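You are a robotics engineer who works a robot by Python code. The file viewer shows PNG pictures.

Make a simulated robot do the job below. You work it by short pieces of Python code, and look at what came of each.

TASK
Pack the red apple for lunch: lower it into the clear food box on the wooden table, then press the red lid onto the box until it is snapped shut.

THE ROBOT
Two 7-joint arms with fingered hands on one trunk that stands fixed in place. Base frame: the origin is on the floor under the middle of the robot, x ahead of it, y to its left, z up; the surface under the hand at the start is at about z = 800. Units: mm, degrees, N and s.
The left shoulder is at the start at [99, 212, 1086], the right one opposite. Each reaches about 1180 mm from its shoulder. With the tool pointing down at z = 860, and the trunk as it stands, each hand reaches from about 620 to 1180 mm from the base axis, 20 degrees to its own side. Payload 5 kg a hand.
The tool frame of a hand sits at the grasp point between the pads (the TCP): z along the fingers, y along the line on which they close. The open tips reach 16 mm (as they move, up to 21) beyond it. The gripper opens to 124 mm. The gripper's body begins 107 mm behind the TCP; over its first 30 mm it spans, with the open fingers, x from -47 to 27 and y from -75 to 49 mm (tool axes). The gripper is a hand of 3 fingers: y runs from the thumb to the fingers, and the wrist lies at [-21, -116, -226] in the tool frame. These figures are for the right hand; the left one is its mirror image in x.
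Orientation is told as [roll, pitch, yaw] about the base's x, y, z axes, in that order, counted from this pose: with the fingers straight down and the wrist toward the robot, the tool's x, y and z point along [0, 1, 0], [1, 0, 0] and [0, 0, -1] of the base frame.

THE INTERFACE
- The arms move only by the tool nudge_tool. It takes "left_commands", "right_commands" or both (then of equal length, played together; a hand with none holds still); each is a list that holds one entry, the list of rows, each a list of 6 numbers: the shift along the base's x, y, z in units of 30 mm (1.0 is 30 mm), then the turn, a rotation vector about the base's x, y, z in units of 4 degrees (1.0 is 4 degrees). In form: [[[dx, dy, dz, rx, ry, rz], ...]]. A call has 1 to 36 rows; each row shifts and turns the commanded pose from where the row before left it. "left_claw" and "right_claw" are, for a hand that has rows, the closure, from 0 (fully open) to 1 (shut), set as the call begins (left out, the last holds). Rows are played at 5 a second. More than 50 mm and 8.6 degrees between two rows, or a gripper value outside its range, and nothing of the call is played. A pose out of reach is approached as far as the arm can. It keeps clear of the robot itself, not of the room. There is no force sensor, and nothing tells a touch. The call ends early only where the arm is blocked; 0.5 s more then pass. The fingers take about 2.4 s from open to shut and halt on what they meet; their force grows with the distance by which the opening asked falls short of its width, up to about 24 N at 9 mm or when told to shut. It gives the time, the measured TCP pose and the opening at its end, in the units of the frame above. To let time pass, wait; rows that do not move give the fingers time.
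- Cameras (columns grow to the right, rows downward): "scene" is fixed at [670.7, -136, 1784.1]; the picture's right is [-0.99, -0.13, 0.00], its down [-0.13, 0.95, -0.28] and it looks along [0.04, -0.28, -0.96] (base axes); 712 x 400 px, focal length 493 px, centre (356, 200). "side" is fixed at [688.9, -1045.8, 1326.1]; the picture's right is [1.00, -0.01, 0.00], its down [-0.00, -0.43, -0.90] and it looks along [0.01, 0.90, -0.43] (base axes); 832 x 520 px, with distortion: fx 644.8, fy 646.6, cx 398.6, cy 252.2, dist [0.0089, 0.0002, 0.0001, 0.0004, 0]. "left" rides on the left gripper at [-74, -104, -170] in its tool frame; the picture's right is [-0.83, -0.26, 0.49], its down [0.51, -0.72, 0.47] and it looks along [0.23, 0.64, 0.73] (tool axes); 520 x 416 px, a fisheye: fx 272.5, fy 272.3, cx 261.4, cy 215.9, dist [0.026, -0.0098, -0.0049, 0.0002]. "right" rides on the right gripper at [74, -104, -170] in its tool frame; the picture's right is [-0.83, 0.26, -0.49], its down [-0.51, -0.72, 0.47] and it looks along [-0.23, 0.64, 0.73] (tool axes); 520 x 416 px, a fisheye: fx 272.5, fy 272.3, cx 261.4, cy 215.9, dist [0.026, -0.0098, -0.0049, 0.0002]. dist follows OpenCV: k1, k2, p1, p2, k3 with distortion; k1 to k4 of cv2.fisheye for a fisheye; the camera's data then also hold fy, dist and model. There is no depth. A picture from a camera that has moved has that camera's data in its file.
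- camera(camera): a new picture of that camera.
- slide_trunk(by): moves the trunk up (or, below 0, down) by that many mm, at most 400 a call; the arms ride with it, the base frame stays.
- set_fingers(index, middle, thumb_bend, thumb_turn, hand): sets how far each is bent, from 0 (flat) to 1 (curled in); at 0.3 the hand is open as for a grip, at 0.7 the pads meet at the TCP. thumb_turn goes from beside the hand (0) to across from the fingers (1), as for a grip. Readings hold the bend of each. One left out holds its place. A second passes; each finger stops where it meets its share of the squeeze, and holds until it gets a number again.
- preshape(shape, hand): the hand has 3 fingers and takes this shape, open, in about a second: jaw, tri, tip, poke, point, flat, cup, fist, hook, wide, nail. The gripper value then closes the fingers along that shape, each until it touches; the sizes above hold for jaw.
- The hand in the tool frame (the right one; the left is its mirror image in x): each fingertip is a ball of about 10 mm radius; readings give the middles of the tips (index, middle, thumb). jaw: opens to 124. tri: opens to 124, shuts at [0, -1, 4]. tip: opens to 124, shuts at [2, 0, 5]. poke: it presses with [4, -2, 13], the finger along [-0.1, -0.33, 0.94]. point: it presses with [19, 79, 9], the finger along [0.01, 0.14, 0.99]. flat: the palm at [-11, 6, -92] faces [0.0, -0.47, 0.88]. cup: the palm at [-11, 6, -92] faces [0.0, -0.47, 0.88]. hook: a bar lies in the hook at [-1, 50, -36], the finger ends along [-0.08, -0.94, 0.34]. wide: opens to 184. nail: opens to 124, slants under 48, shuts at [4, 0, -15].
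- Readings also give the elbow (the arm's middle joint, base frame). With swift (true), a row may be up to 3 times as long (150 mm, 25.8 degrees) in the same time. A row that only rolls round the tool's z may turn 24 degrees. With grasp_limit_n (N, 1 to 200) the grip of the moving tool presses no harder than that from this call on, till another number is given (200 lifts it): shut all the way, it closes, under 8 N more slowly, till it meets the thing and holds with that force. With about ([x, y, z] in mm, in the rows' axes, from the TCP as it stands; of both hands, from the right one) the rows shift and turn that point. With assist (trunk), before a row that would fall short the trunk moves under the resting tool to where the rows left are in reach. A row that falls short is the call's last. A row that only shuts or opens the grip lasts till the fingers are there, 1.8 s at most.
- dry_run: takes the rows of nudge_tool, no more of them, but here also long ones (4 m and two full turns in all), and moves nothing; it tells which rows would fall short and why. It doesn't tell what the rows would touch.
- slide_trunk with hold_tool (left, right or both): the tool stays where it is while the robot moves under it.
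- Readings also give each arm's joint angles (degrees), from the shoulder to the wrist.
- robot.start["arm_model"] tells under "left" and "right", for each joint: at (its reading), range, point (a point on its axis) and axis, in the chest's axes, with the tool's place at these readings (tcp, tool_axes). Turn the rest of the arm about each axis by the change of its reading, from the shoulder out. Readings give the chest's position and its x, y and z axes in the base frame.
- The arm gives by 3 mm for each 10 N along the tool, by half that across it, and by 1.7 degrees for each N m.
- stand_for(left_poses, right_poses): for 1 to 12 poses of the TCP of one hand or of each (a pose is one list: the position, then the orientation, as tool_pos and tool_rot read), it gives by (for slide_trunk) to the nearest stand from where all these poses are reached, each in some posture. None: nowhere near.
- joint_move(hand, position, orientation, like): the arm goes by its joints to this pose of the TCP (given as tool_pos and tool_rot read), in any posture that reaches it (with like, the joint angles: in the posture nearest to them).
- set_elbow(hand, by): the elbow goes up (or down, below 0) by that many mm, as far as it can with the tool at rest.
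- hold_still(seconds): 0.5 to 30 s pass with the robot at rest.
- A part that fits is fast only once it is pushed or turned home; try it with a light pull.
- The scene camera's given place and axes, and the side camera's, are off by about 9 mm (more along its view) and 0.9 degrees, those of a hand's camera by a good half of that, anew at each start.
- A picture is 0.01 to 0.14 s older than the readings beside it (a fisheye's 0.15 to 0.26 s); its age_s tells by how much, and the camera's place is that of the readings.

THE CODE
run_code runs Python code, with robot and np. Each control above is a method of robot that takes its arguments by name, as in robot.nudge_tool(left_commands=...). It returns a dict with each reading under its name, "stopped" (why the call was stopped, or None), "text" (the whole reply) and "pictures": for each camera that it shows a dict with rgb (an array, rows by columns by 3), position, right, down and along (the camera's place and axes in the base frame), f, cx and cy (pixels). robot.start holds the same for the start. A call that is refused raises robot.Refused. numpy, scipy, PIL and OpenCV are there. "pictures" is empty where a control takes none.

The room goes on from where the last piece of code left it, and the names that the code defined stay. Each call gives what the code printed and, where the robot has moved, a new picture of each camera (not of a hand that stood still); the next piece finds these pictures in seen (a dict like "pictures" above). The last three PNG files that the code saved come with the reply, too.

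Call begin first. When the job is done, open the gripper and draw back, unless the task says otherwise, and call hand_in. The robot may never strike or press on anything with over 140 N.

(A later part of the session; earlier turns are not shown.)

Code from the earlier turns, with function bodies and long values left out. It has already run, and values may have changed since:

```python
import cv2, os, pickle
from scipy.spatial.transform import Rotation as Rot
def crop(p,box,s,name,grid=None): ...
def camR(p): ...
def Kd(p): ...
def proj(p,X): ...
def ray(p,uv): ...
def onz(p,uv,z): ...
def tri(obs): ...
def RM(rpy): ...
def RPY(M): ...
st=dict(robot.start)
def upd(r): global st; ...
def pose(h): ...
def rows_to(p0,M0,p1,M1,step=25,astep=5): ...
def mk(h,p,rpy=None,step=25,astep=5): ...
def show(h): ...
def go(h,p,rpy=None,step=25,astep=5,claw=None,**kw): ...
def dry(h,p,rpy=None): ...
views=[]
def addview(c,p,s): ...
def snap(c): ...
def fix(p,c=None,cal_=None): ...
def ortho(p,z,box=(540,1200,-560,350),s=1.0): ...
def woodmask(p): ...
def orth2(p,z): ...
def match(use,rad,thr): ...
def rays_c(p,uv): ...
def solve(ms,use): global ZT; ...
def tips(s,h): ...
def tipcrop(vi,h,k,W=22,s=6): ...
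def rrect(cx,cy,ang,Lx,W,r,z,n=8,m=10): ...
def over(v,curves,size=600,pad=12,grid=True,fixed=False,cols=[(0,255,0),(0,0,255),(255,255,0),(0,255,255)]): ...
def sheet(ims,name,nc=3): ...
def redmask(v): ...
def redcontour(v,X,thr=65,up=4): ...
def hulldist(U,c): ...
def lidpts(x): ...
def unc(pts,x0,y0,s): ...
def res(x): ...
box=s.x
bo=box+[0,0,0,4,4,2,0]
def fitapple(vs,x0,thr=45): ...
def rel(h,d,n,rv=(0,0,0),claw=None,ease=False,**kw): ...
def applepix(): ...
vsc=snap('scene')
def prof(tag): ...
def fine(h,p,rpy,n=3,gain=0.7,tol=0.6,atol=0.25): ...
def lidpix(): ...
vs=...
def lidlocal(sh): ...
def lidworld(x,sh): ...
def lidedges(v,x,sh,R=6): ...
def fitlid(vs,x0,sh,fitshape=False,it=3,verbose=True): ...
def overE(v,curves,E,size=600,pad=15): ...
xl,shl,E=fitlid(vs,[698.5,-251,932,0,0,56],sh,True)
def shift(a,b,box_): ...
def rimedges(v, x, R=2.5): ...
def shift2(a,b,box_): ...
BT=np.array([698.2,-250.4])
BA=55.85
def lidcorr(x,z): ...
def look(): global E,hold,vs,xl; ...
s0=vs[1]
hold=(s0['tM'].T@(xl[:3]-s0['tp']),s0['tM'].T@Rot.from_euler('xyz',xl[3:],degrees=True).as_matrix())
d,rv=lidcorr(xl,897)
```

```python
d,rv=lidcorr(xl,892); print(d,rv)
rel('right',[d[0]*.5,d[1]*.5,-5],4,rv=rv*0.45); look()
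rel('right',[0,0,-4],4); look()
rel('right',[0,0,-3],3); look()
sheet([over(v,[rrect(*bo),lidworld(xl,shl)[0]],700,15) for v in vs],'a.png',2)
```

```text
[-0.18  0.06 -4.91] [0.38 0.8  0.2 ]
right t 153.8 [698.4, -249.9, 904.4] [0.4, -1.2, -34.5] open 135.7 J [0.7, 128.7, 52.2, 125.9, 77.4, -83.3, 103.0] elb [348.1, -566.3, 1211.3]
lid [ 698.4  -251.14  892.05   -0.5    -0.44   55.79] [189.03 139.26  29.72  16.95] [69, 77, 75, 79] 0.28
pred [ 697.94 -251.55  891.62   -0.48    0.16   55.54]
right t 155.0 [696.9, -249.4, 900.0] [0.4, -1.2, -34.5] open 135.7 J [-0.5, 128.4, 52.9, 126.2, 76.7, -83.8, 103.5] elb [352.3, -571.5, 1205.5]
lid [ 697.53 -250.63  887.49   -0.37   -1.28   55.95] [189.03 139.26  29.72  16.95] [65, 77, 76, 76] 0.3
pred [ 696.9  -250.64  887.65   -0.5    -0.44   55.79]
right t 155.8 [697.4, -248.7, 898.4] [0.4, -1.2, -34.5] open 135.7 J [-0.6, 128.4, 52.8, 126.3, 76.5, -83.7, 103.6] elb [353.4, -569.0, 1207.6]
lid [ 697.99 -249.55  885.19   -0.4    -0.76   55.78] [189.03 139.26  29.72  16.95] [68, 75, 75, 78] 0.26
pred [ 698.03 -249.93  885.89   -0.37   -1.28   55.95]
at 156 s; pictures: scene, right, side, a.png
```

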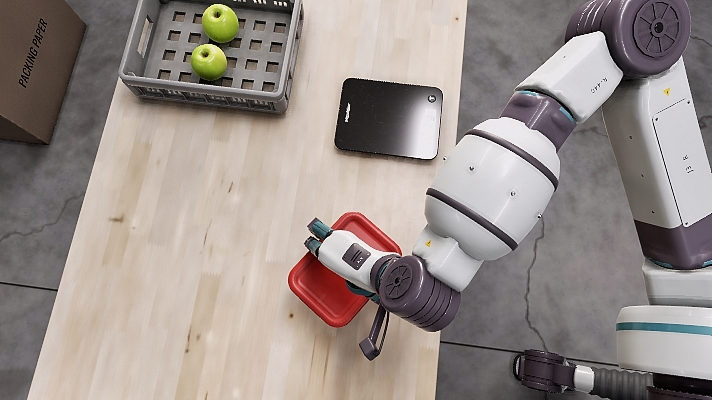

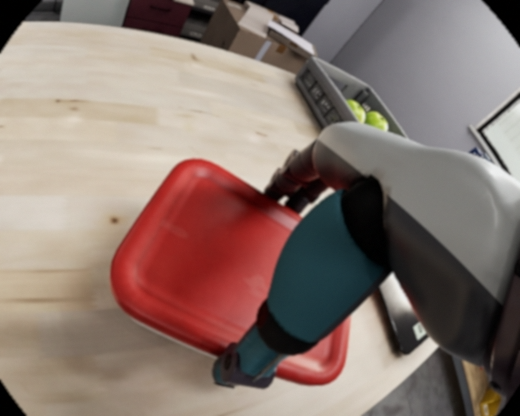

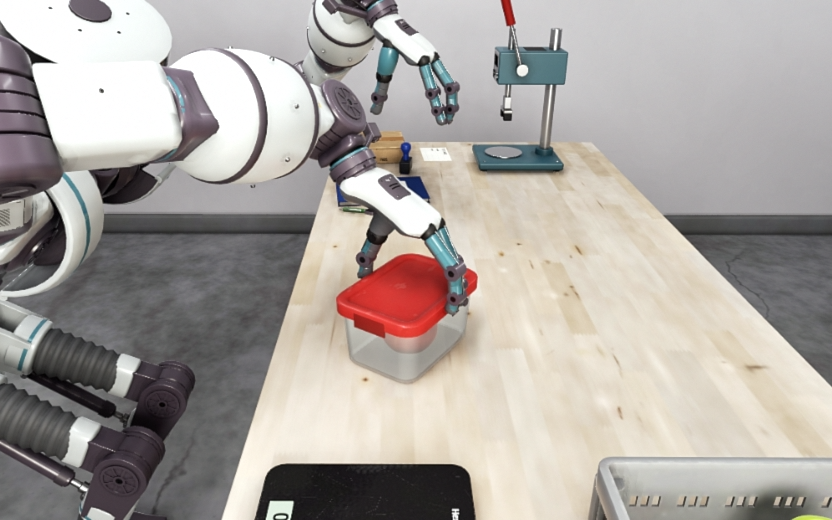

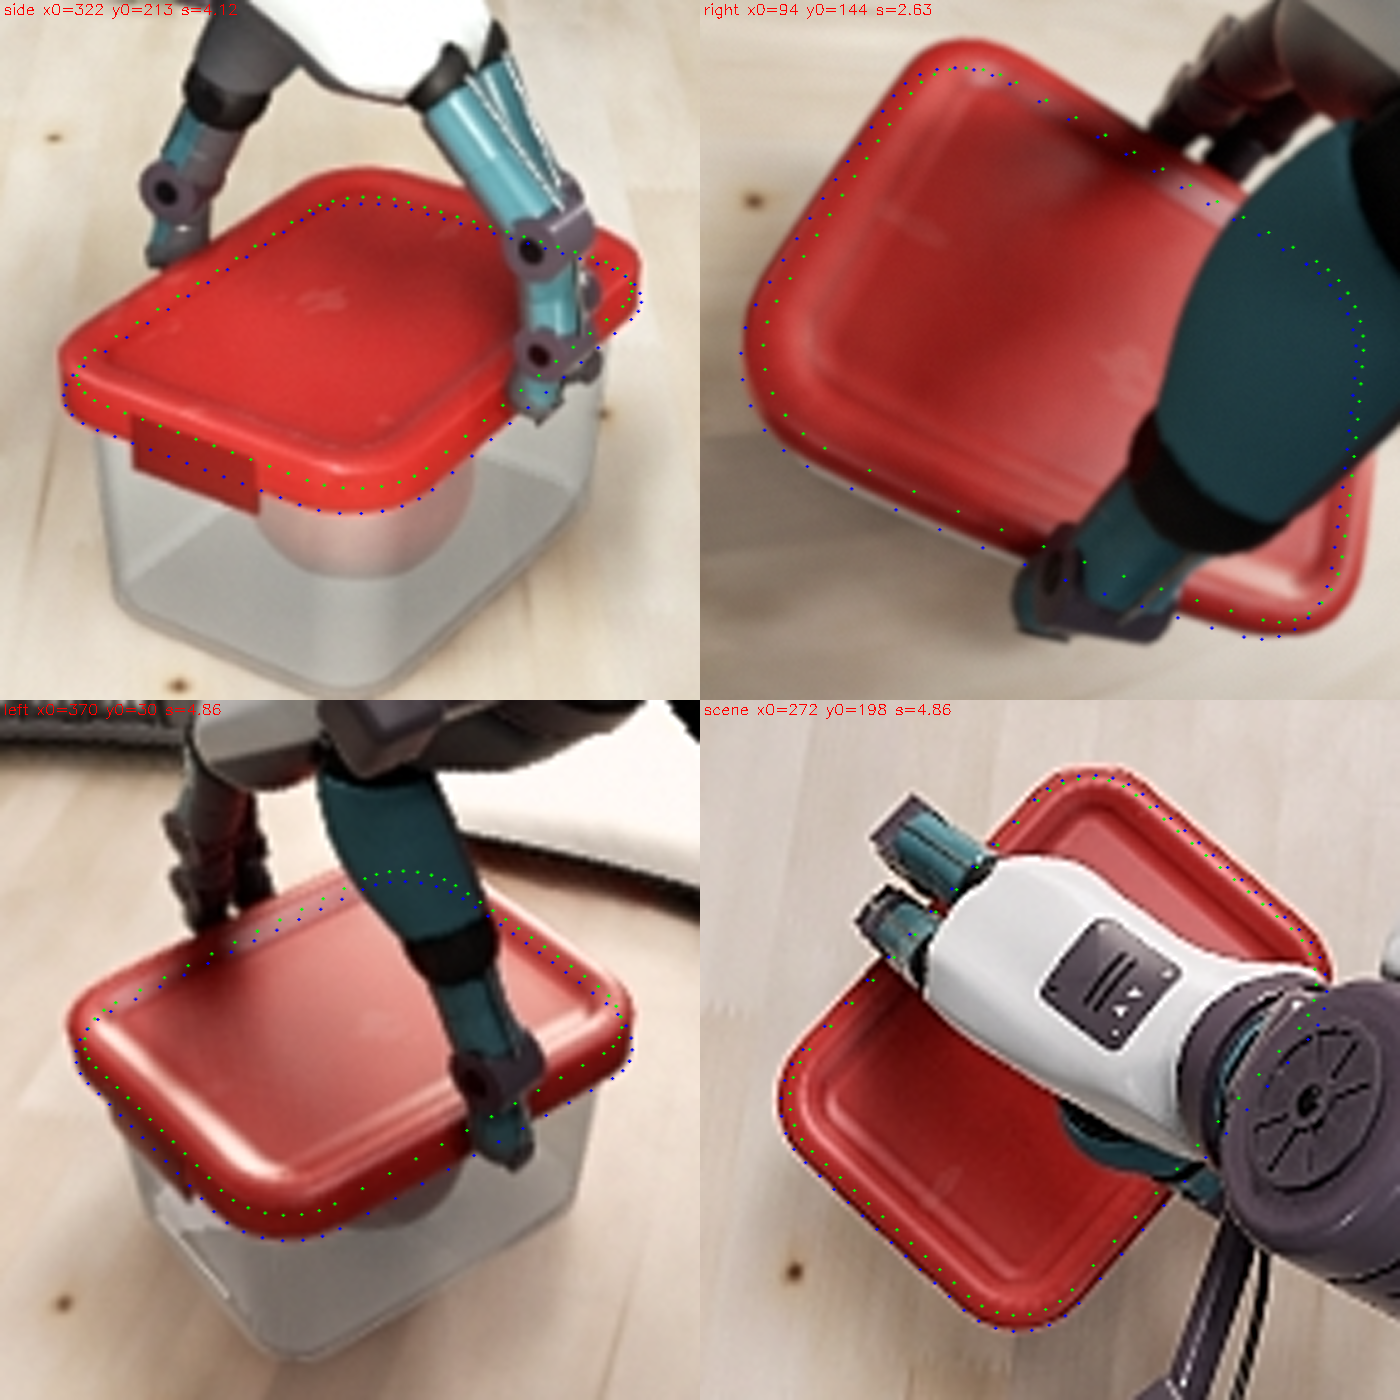

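```python
rel('right',[0,0,-2.5],3); look()
rel('right',[0,0,0],5,claw=0.2); rel('right',[0,0,0],4,claw=0.1); look()
rel('right',[0,0,70],8,ease=True)
def look2(x0=None):
    global vs,xl,E
    vs=[snap('side'),snap('right'),snap('left'),snap('scene')]
    xl,_,E=fitlid(vs,xl if x0 is None else x0,shl)
look2(); x_rest=xl.copy(); vs_rest=vs
sheet([over(v,[rrect(*bo),lidworld(xl,shl)[0]],700,25) for v in vs],'a.png',2)
```

```text
right t 156.6 [696.8, -250.3, 896.1] [0.4, -1.2, -34.5] open 135.7 J [-0.8, 128.4, 52.7, 126.3, 76.3, -83.5, 103.7] elb [357.8, -570.0, 1204.6]
lid [ 697.82 -249.42  883.46   -0.27    0.06   55.98] [189.03 139.26  29.72  16.95] [65, 63, 74, 76] 0.27
pred [ 697.39 -251.15  882.89   -0.4    -0.76   55.78]
right t 158.5 [696.8, -250.4, 895.6] [0.3, -1.1, -34.3] open 148.0 J [-0.8, 128.4, 52.7, 126.4, 76.3, -83.5, 103.7] elb [357.8, -570.0, 1204.6]
right t 159.9 [696.8, -250.4, 895.6] [0.3, -1.1, -34.3] open 165.9 J [-0.8, 128.4, 52.7, 126.4, 76.3, -83.5, 103.7] elb [357.8, -570.0, 1204.6]
lid [ 697.74 -249.77  883.68   -0.2     0.23   55.74] [189.03 139.26  29.72  16.95] [63, 70, 85, 77] 0.18
pred [ 697.78 -249.52  882.96   -0.17    0.15   56.18]
right t 161.8 [696.8, -249.6, 965.5] [0.5, -1.3, -34.5] open 165.9 J [4.5, 129.2, 54.9, 122.8, 82.9, -86.0, 98.3] elb [334.2, -563.5, 1229.9]
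lid [ 697.37 -250.26  883.79   -0.17    0.27   55.82] [189.03 139.26  29.72  16.95] [94, 58, 89, 71] 0.19
at 162 s; pictures: scene, right, side, a.png
```

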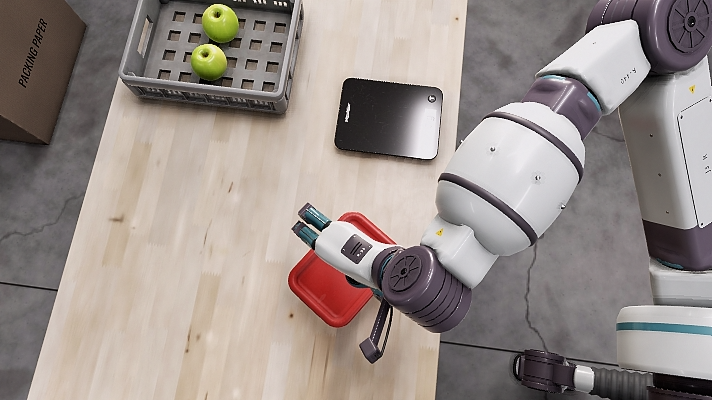

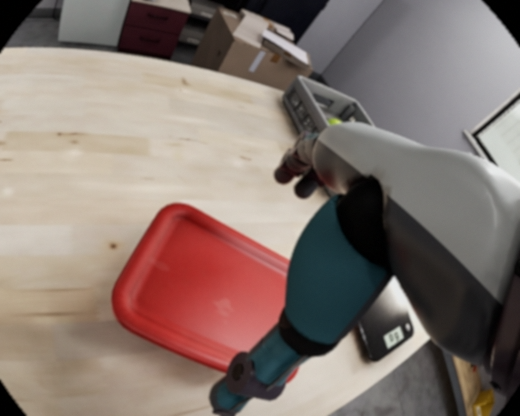

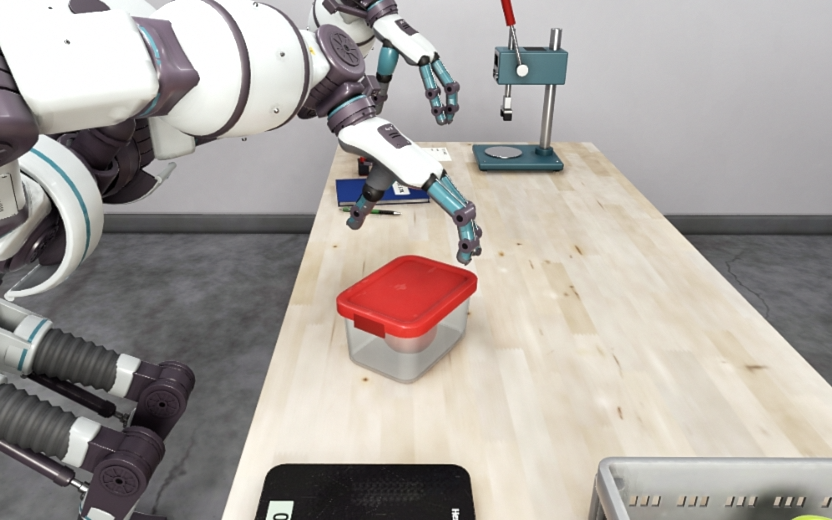

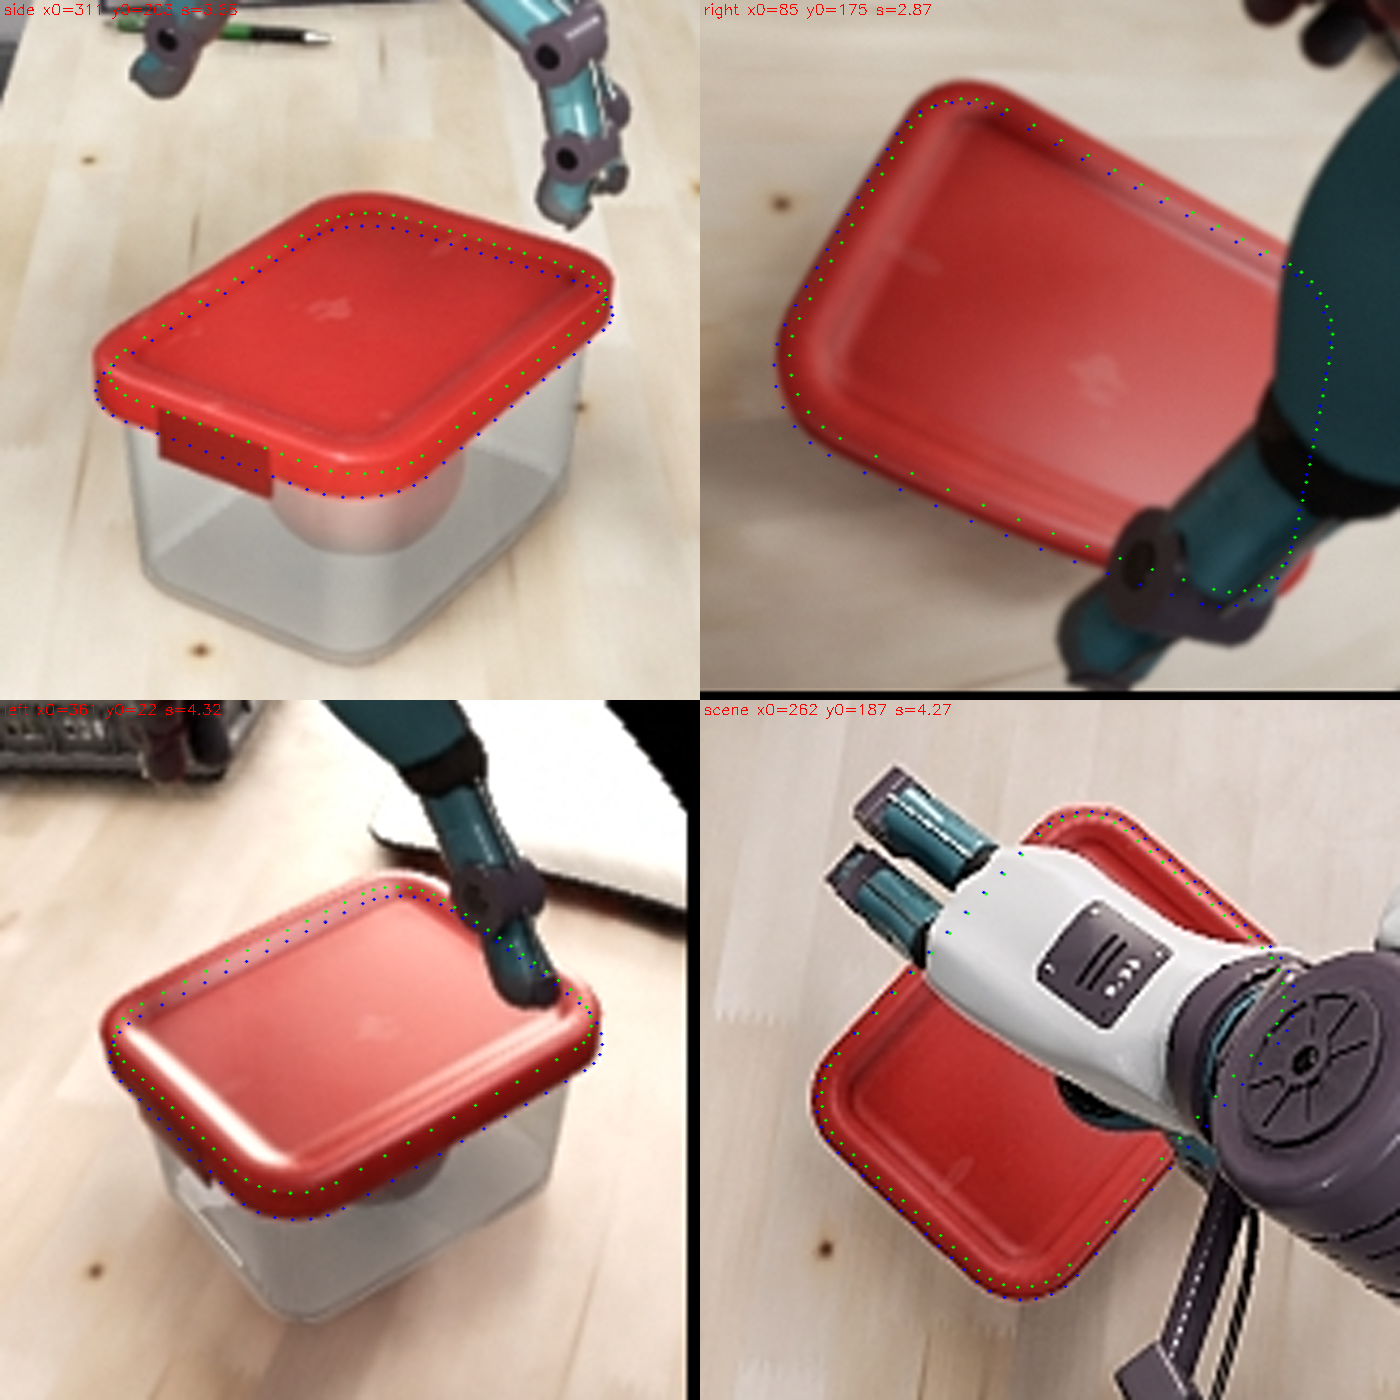

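```python
go('right',[698,-250,965],[0,0,0],step=15)
ims=[]
upd(robot.preshape(shape='fist',hand='right')); upd(robot.hold_still(seconds=1)); prof('fist')
upd(robot.nudge_tool(right_commands=[[[0]*6]*4],right_claw=1.0,grasp_limit_n=200)); prof('fist shut')
vf=[snap('side'),snap('right'),snap('left'),snap('scene')]
show('right'); p,_=pose('right')
for im in ims:
    cv2.drawMarker(im,(int(130/.4),int(110/.4)),(0,255,0))
sheet(ims,'a.png',2)
sheet([over(v,[np.array([p]),tips(st,'right')],500,70) for v in vf],'b.png',2)
```

```text
right t 163.7 [700.7, -249.9, 964.7] [0.2, 0.1, 0.3] open 165.9 J [3.2, 119.5, 57.3, 122.3, 85.7, -69.3, 60.3] elb [302.8, -610.8, 1175.0]
fist 0.0 [[7.7, -6.5, -69.9], [-13.7, -8.9, -69.5], [27.6, 21.1, -24.0]] [1.0, 1.0, 0.85, 0.82] span 54.0 tilt -122.2
fist shut 0.0 [[7.7, -6.5, -69.9], [-13.7, -8.9, -69.5], [26.8, 20.2, -23.6]] [1.0, 1.0, 0.85, 0.83] span 53.9 tilt -121.2
right t 167.2 [700.5, -250.0, 965.0] [0.3, 0.1, 0.2] open 0.0 J [3.3, 119.4, 57.3, 122.3, 85.7, -69.3, 60.4] elb [301.4, -613.1, 1174.1]
at 167 s; pictures: scene, right, side, a.png, b.png
```

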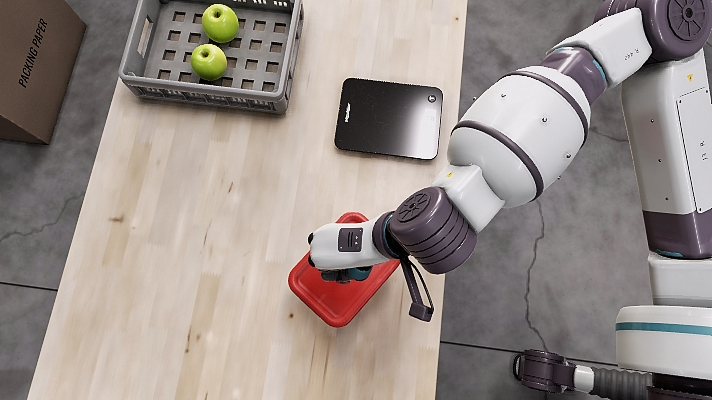

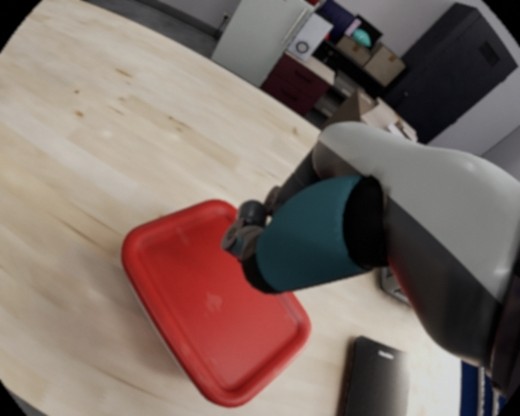

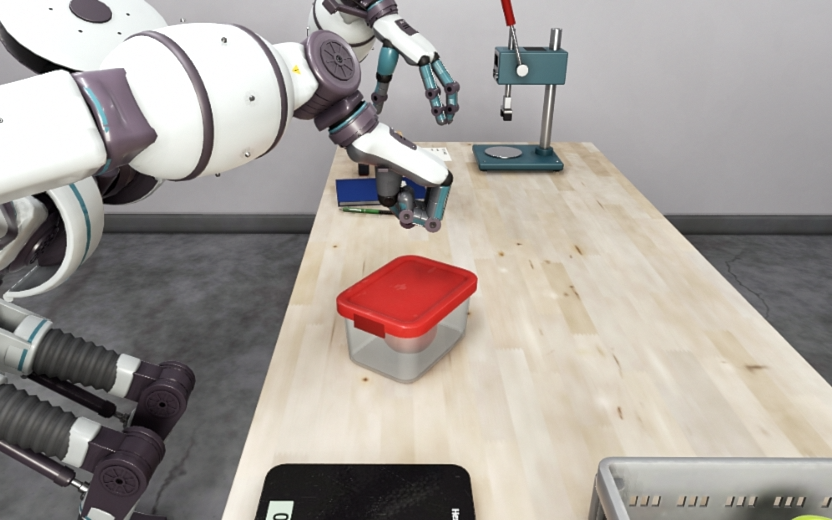

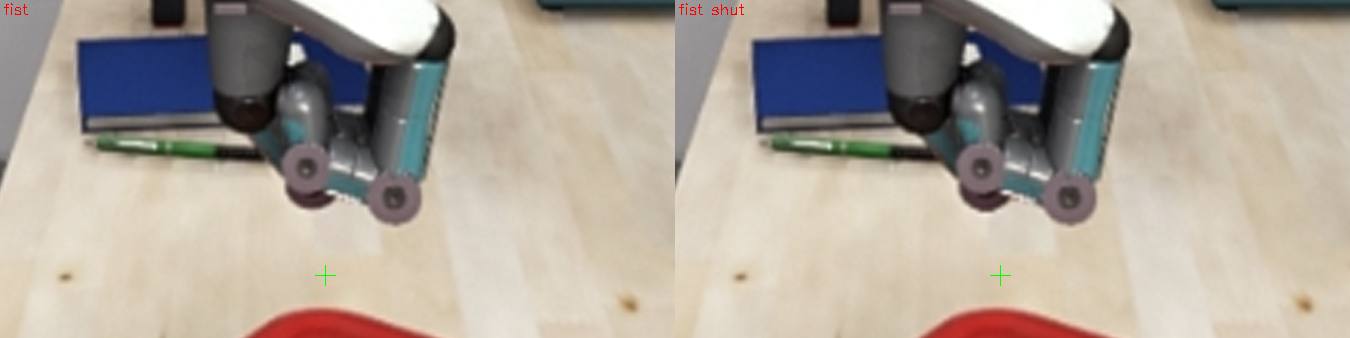

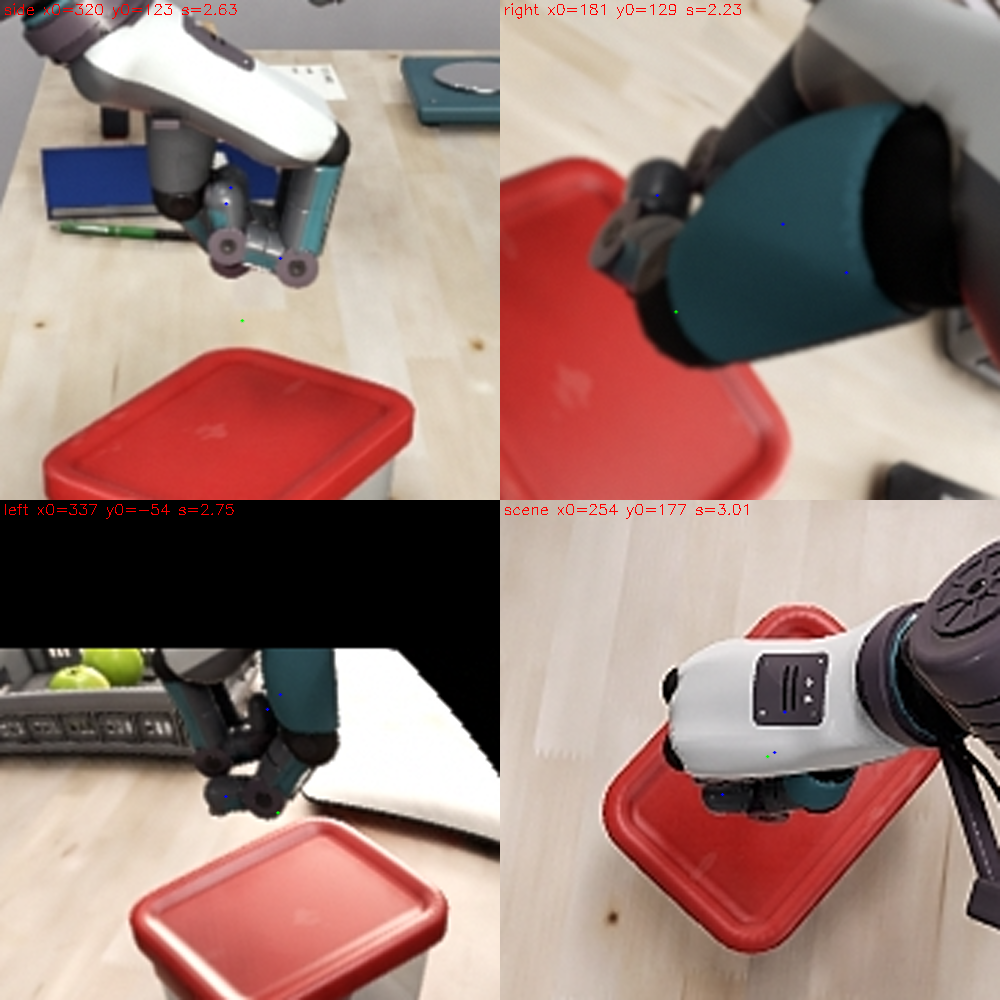

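```python
ims=[]
upd(robot.set_fingers(thumb_bend=0.2,thumb_turn=0.5,hand='right')); upd(robot.hold_still(seconds=1)); prof('t .2 .5')
upd(robot.set_fingers(thumb_bend=0.0,thumb_turn=0.0,hand='right')); upd(robot.hold_still(seconds=1)); prof('t 0 0')
vf=[snap('side'),snap('right'),snap('left'),snap('scene')]
show('right'); p,_=pose('right')
sheet(ims,'a.png',2)
sheet([over(v,[np.array([p]),tips(st,'right')],600,60) for v in vf],'b.png',2)
```

```text
t .2 .5 98.5 [[9.5, -6.7, -70.6], [-13.7, -8.9, -69.5], [87.2, -79.1, -27.3]] [1.0, 1.0, 0.28, 0.52] span 83.1 tilt -30.9
t 0 0 119.8 [[9.5, -6.7, -70.6], [-13.7, -8.9, -69.5], [128.7, -67.0, -89.7]] [1.0, 1.0, 0.02, 0.13] span 62.4 tilt 18.4
right t 171.8 [700.5, -250.0, 965.0] [0.3, 0.1, 0.2] open 119.8 J [3.3, 119.4, 57.3, 122.3, 85.7, -69.3, 60.4] elb [298.9, -614.6, 1173.4]
at 172 s; pictures: scene, right, side, a.png, b.png
```

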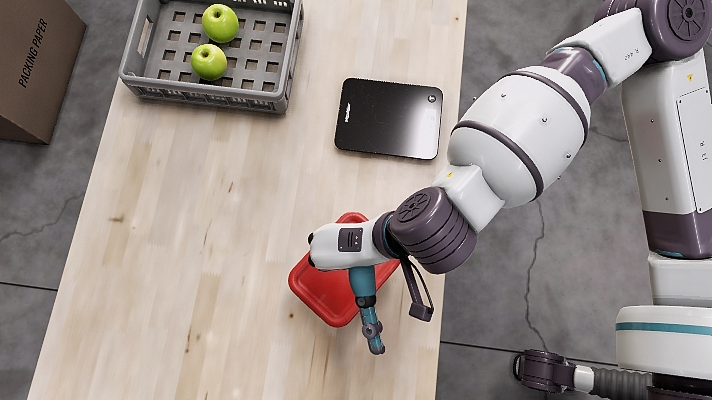

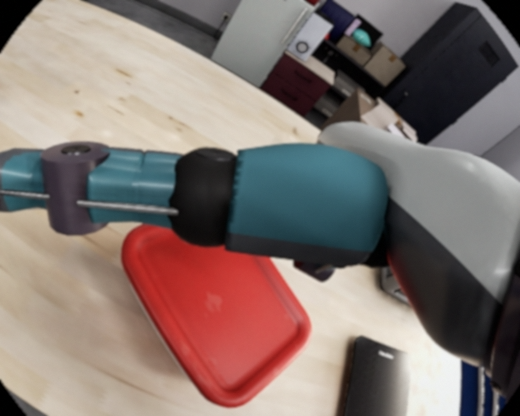

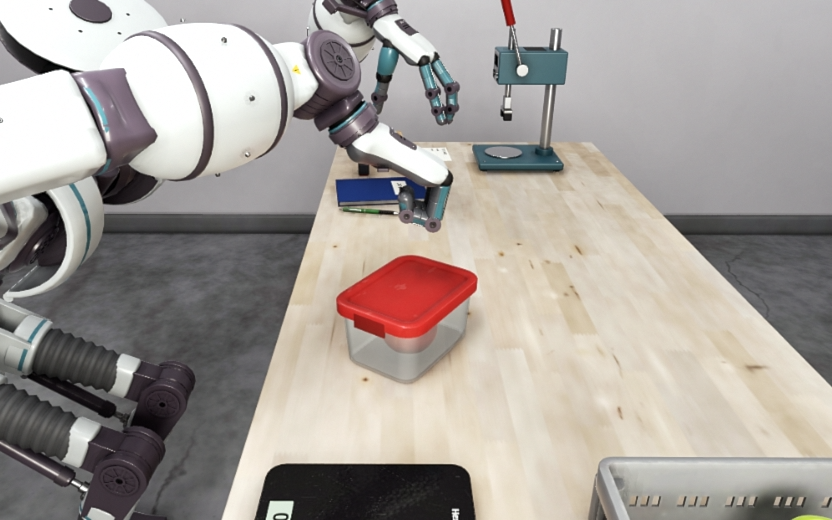

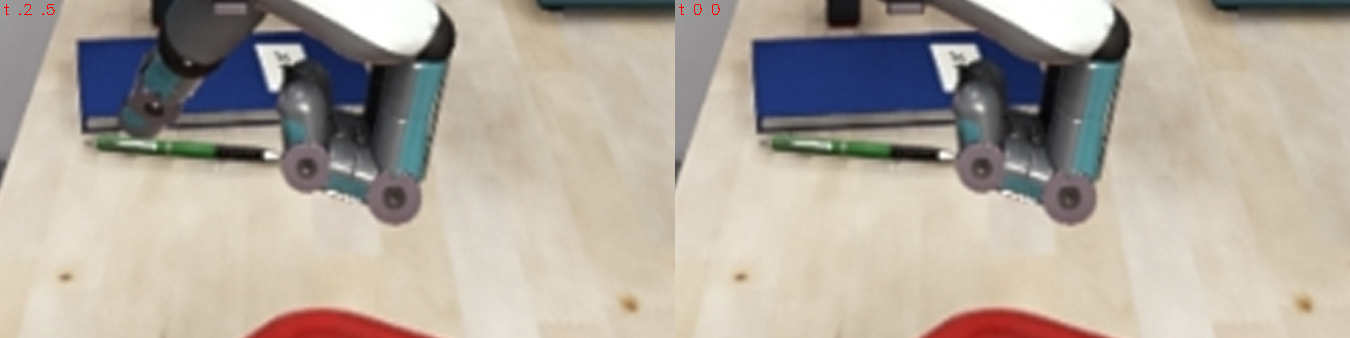

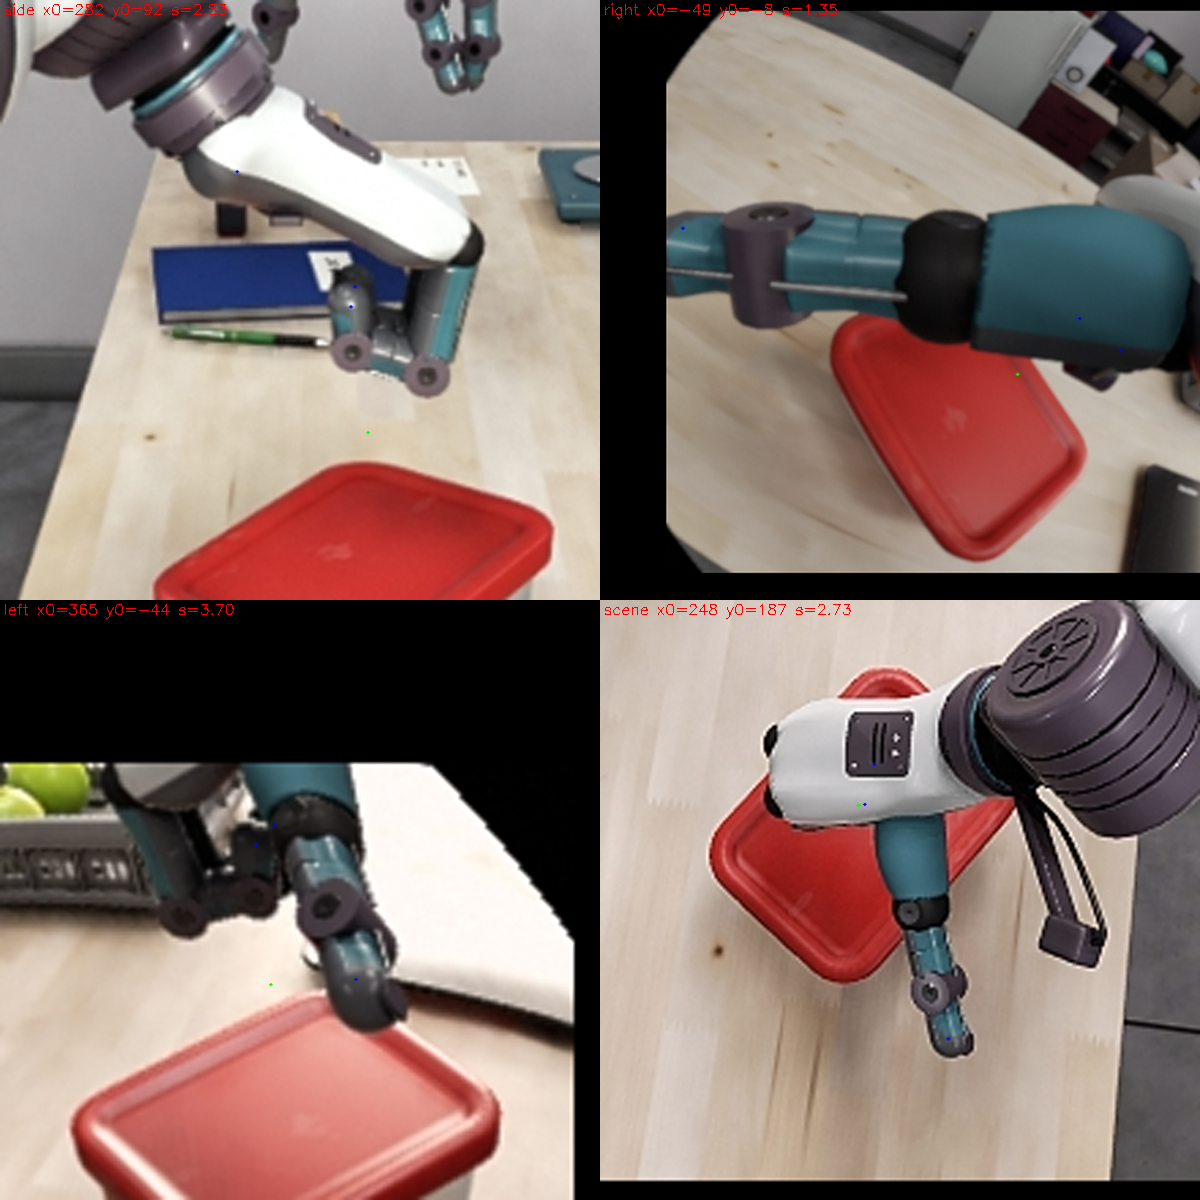

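```python
def ony(v,uv,y):
    f=fix(v); r=ray(f,uv); return f['position']+r*(y-f['position'][1])/r[1]
p,M=pose('right')
A=ony(vf[0],unc([(428,376)],282,92,2.33)[0],p[1]-28); B=ony(vf[2],unc([(183,316)],365,-44,3.70)[0],p[1]+22)
print(M.T@(A-p),M.T@(B-p))
kn=np.array([-3,(M.T@(A-p))[1]/2+(M.T@(B-p))[1]/2,(M.T@(A-p))[2]+10]); print(kn)
tp=np.r_[697.8,-250.2,896.3]-RM([0,0,0])@kn; print('touch TCP',tp)
dry('right',tp-[0,0,30],[0,0,0])
go('right',tp+[0,0,15],[0,0,0],step=12); fine('right',tp+[0,0,8],[0,0,0],n=2,tol=1)
look2()
p,M=pose('right')
sheet([over(v,[lidworld(xl,shl)[0],np.array([[697.8,-250.2,896.3]]),np.array([p+M@kn])],600,25) for v in vs],'a.png',2)
```

```text
[-28.24  70.35  -0.77] [ 22.13  25.41 -41.95]
[-3.   47.88  9.23]
touch TCP [ 649.92 -247.2   905.53]
every row is in reach
right fingertips at the last pose, as now bent (base frame): [[643.0, -238.0, 946.0], [640.0, -260.0, 945.0], [582.0, -119.0, 965.0]]
right t 173.5 [650.3, -246.1, 921.5] [-0.5, -0.3, 0.1] open 125.0 J [2.5, 115.0, 56.1, 131.7, 79.9, -70.6, 66.4] elb [282.9, -633.0, 1151.7]
right t 174.3 [648.6, -250.0, 916.2] [0.2, -0.2, 0.1] open 125.0 J [2.2, 114.4, 55.7, 132.0, 79.5, -70.0, 66.5] elb [282.1, -634.8, 1147.0]
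right t 175.0 [649.5, -246.6, 915.2] [0.0, 0.4, -0.5] open 125.0 J [2.0, 115.1, 55.6, 131.6, 79.8, -70.2, 67.1] elb [285.6, -632.1, 1152.7]
lid [ 697.74 -249.78  883.52    0.1     0.22   55.74] [189.03 139.26  29.72  16.95] [87, 68, 73, 78] 0.21
at 175 s; pictures: scene, right, side, a.png
```

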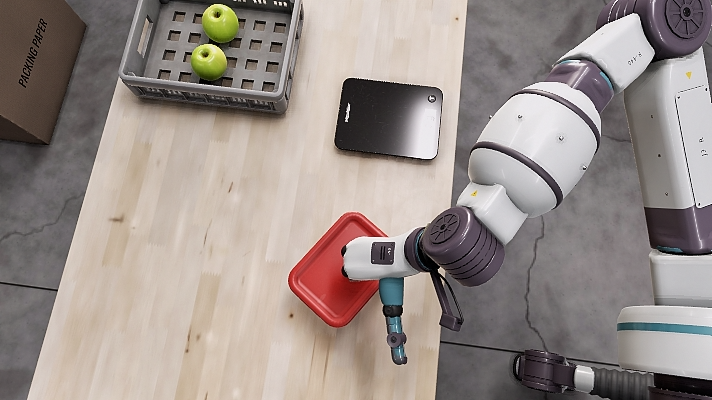

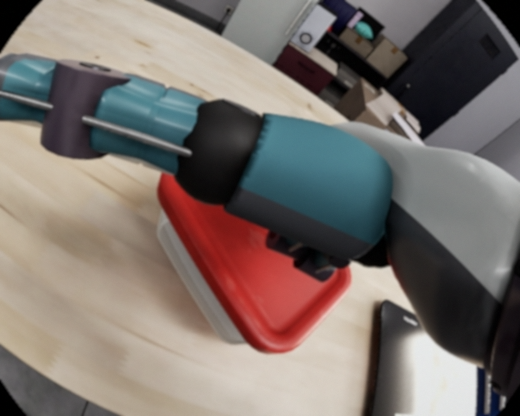

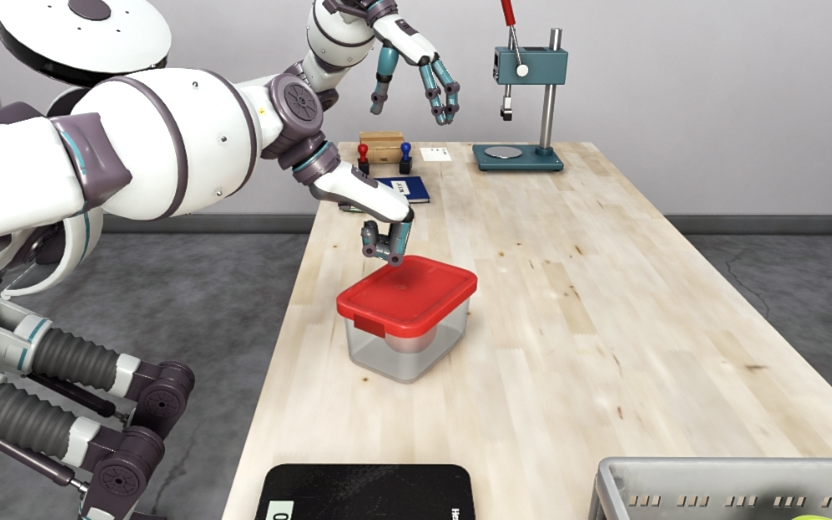

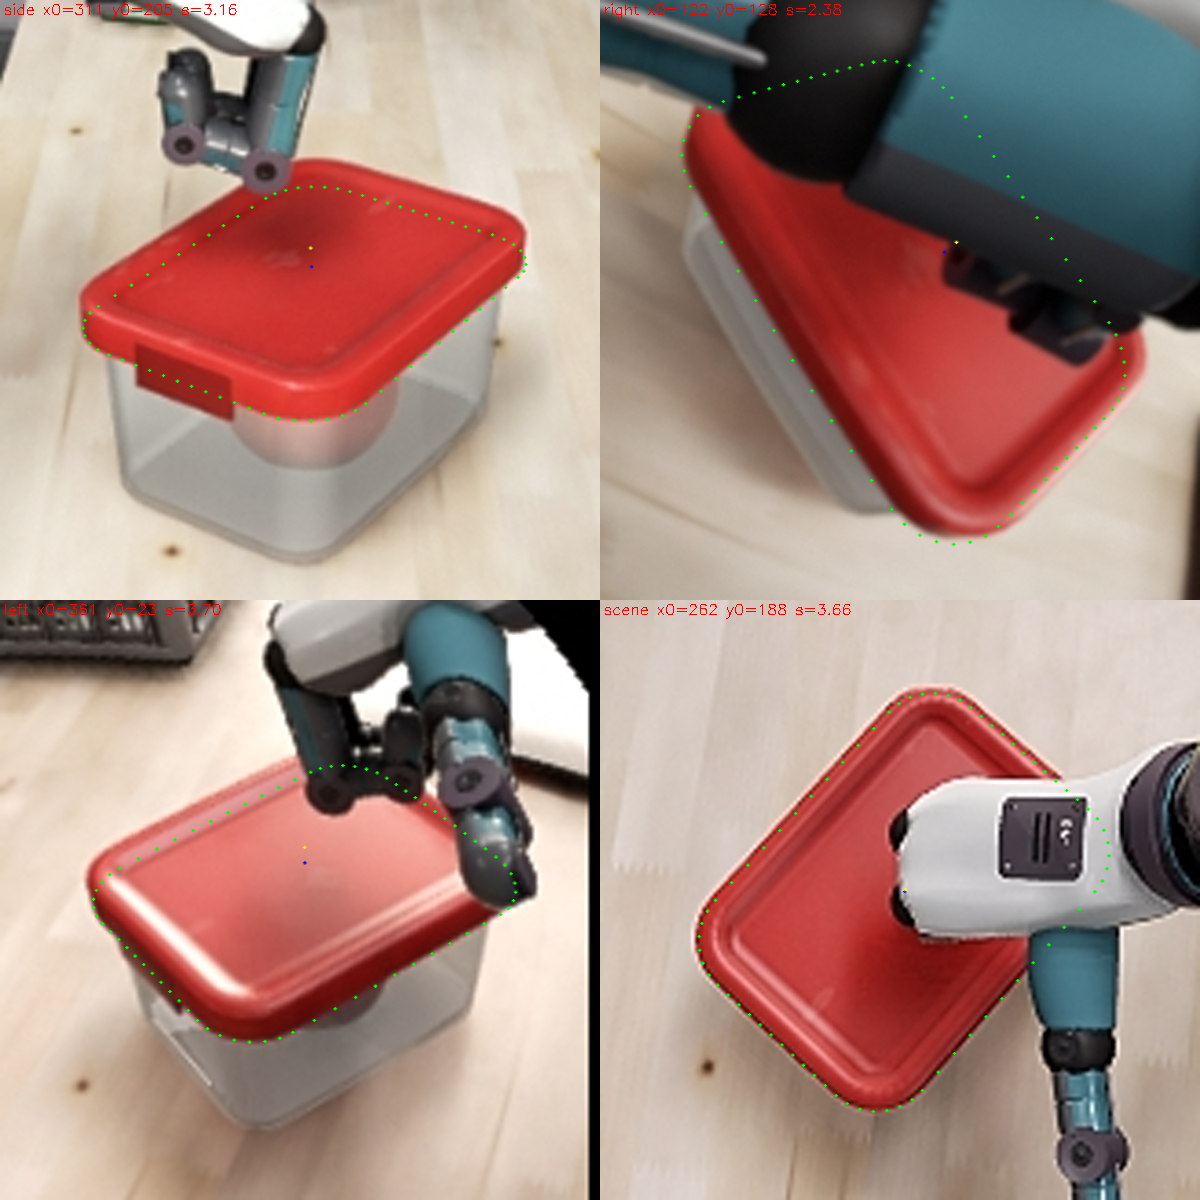

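```python
p,M=pose('right')
A=ony(vs[0],unc([(264,172)],311,205,3.16)[0],p[1]-28); B=ony(vs[2],unc([(330,193)],361,23,3.70)[0],p[1]+22)
print(M.T@(A-p),M.T@(B-p))
crop(vs[0],(350,200,430,280),8,'a.png',10); crop(vs[2],(420,30,500,100),8,'b.png',10);
```

```text
[-27.76  27.56 -39.72] [ 22.23  25.42 -42.25]
at 175 s; pictures: a.png, b.png
```

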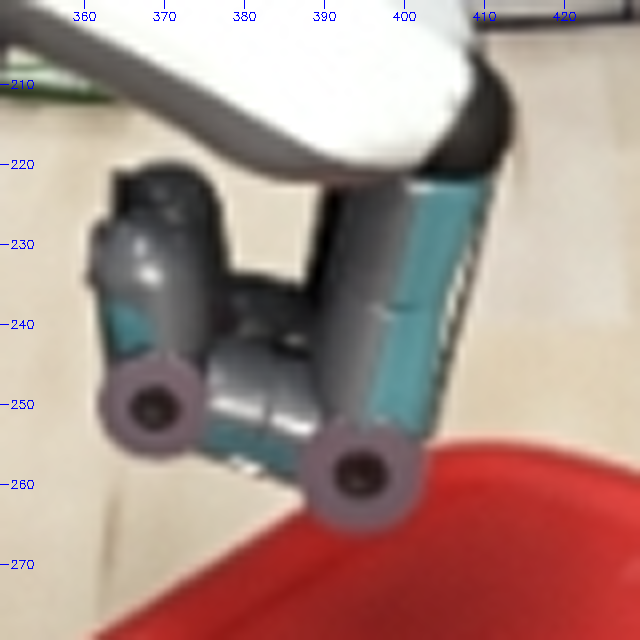

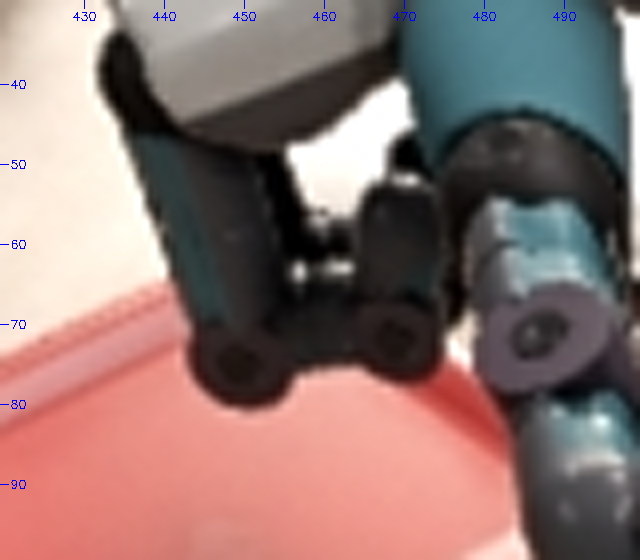

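```python
kn=np.array([-3,26.5,-31]); tp=np.r_[697.8,-250.2,896.3]-RM([0,0,0])@kn; print(tp)
go('right',tp+[0,0,12],[0,0,0],step=10); fine('right',tp+[0,0,6],[0,0,0],n=2,tol=1)
ref=snap('side')
def lidshift(v):
    # vertical image shift of the lid's near tab and corners against the resting picture, in mm
    out=[]
    for b_ in [(345,310,395,345),(395,315,440,345),(460,268,485,305)]:
        x0,y0,x1,y1=b_; f=lambda v:(redmask(v)/(v['rgb'][...,0]+20.)).astype(np.float32)[y0:y1,x0:x1]
        w=np.eye(2,3,dtype=np.float32); cc,w=cv2.findTransformECC(f(ref),f(v),w,cv2.MOTION_TRANSLATION,(3,50,1e-5),None,3); out.append(w[:,2]*[1.35,1.55])
    return np.array(out).ravel()
zc=pose('right')[0][2]; log=[]
for i in range(5):
    r=rel('right',[0,0,-3],3); zc-=3; v=snap('side'); z=pose('right')[0][2]
    print('   cmd',round(zc,1),'meas',z,'F~',round((z-zc)/.3),'lid shift',lidshift(v))
    if r.get('stopped'): break
```

```text
[ 671.3 -247.2  865.3]
right t 176.5 [671.5, -247.1, 876.7] [-0.1, 0.0, 0.2] open 125.0 J [-1.3, 116.1, 53.7, 130.5, 75.2, -66.6, 68.1] elb [302.3, -629.7, 1138.9]
right t 177.2 [672.4, -245.8, 871.5] [0.0, 0.0, 0.2] open 125.0 J [-1.6, 116.0, 53.5, 130.7, 74.6, -66.3, 68.5] elb [300.4, -630.6, 1137.6]
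right t 177.8 [671.4, -248.1, 871.9] [0.0, 0.0, 0.2] open 125.0 J [-1.5, 115.8, 53.4, 130.8, 74.6, -66.4, 68.4] elb [302.5, -629.5, 1138.3]
right t 178.6 [672.5, -246.7, 869.3] [-0.1, -0.1, 0.2] open 125.0 J [-1.7, 115.8, 53.2, 130.9, 74.2, -66.2, 68.6] elb [299.4, -629.9, 1137.2]
   cmd 868.9 meas 869.3 F~ 1 lid shift [ 0.   -0.02 -0.   -0.02 -0.    0.02]
right t 179.4 [670.5, -249.0, 868.7] [0.0, -0.1, 0.0] open 125.0 J [-1.8, 115.7, 53.1, 131.1, 73.8, -66.2, 68.8] elb [299.4, -629.9, 1137.2]
   cmd 865.9 meas 868.7 F~ 9 lid shift [-0.06  0.   -0.06  0.02 -0.05  0.05]
right t 180.2 [670.9, -249.0, 868.3] [-0.1, -0.6, 0.1] open 125.0 J [-1.8, 115.7, 53.0, 131.2, 73.2, -66.1, 69.1] elb [301.1, -630.5, 1133.3]
   cmd 862.9 meas 868.3 F~ 18 lid shift [-0.15 -0.03 -0.08 -0.05 -0.08  0.03]
right t 181.0 [672.3, -248.1, 867.4] [-0.2, -1.0, 0.1] open 125.0 J [-1.9, 115.7, 52.9, 131.3, 72.6, -65.9, 69.4] elb [300.6, -630.5, 1135.1]
   cmd 859.9 meas 867.4 F~ 25 lid shift [-0.09 -0.04 -0.08 -0.02 -0.06  0.03]
right t 181.7 [672.5, -247.9, 867.2] [-0.3, -1.4, 0.0] open 125.0 J [-1.9, 115.7, 52.8, 131.5, 72.0, -65.9, 69.8] elb [300.6, -630.5, 1135.1]
   cmd 856.9 meas 867.2 F~ 34 lid shift [-0.16 -0.09 -0.09 -0.08 -0.1  -0.03]
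at 182 s; pictures: scene, right, side
```

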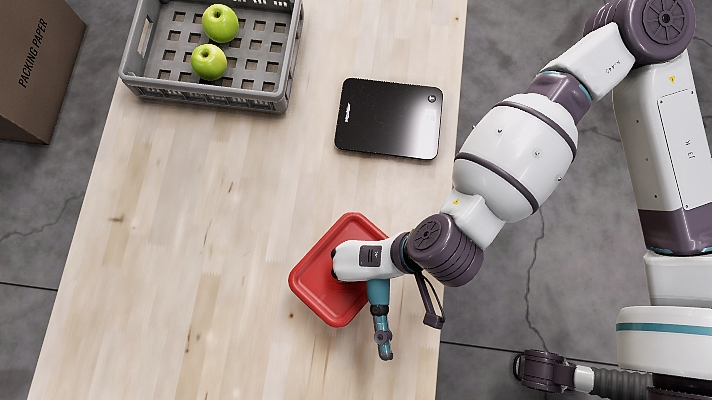

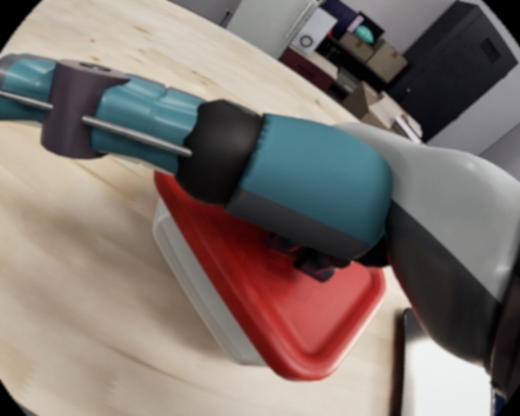

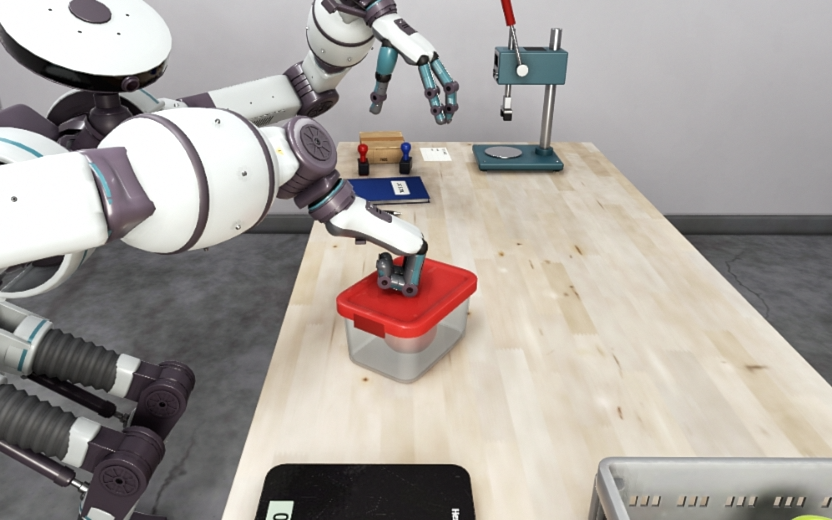

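```python
for i in range(4):
    r=rel('right',[0,0,-3],3); zc-=3; v=snap('side'); z=pose('right')[0][2]; ls=lidshift(v)
    print('   cmd',round(zc,1),'meas',z,'F~',round((z-zc)/.3),'lid shift',ls)
    if r.get('stopped') or ls[3]>1: break
sheet([over(q,[lidworld(x_rest,shl)[0]],700,35) for q in (ref,v)],'a.png',2)
```

```text
right t 182.4 [672.6, -248.0, 867.0] [-0.4, -1.6, 0.1] open 125.0 J [-1.9, 115.7, 52.7, 131.6, 71.6, -65.9, 69.9] elb [300.2, -630.8, 1136.7]
   cmd 853.9 meas 867.0 F~ 44 lid shift [-0.2  -0.06 -0.13 -0.03 -0.13 -0.01]
right t 183.2 [672.0, -247.5, 867.4] [-0.4, -1.9, -0.2] open 125.0 J [-2.0, 115.7, 52.7, 131.7, 71.1, -65.8, 70.4] elb [303.4, -629.3, 1136.9]
   cmd 850.9 meas 867.4 F~ 55 lid shift [-0.14 -0.1  -0.17 -0.09 -0.17 -0.03]
right t 184.1 [672.1, -247.7, 867.2] [-0.7, -2.2, 0.1] open 125.0 J [-2.0, 115.7, 52.6, 131.8, 70.7, -65.7, 70.4] elb [303.4, -629.3, 1136.9]
   cmd 847.9 meas 867.2 F~ 64 lid shift [-0.15 -0.09 -0.21 -0.04 -0.17 -0.01]
right t 184.9 [673.2, -247.0, 867.2] [-0.6, -2.7, -0.1] open 125.0 J [-2.1, 115.8, 52.5, 132.0, 70.0, -65.7, 70.9] elb [303.4, -629.3, 1136.9]
   cmd 844.9 meas 867.2 F~ 74 lid shift [-0.21 -0.11 -0.21 -0.07 -0.17 -0.04]
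at 185 s; pictures: scene, side, a.png
```

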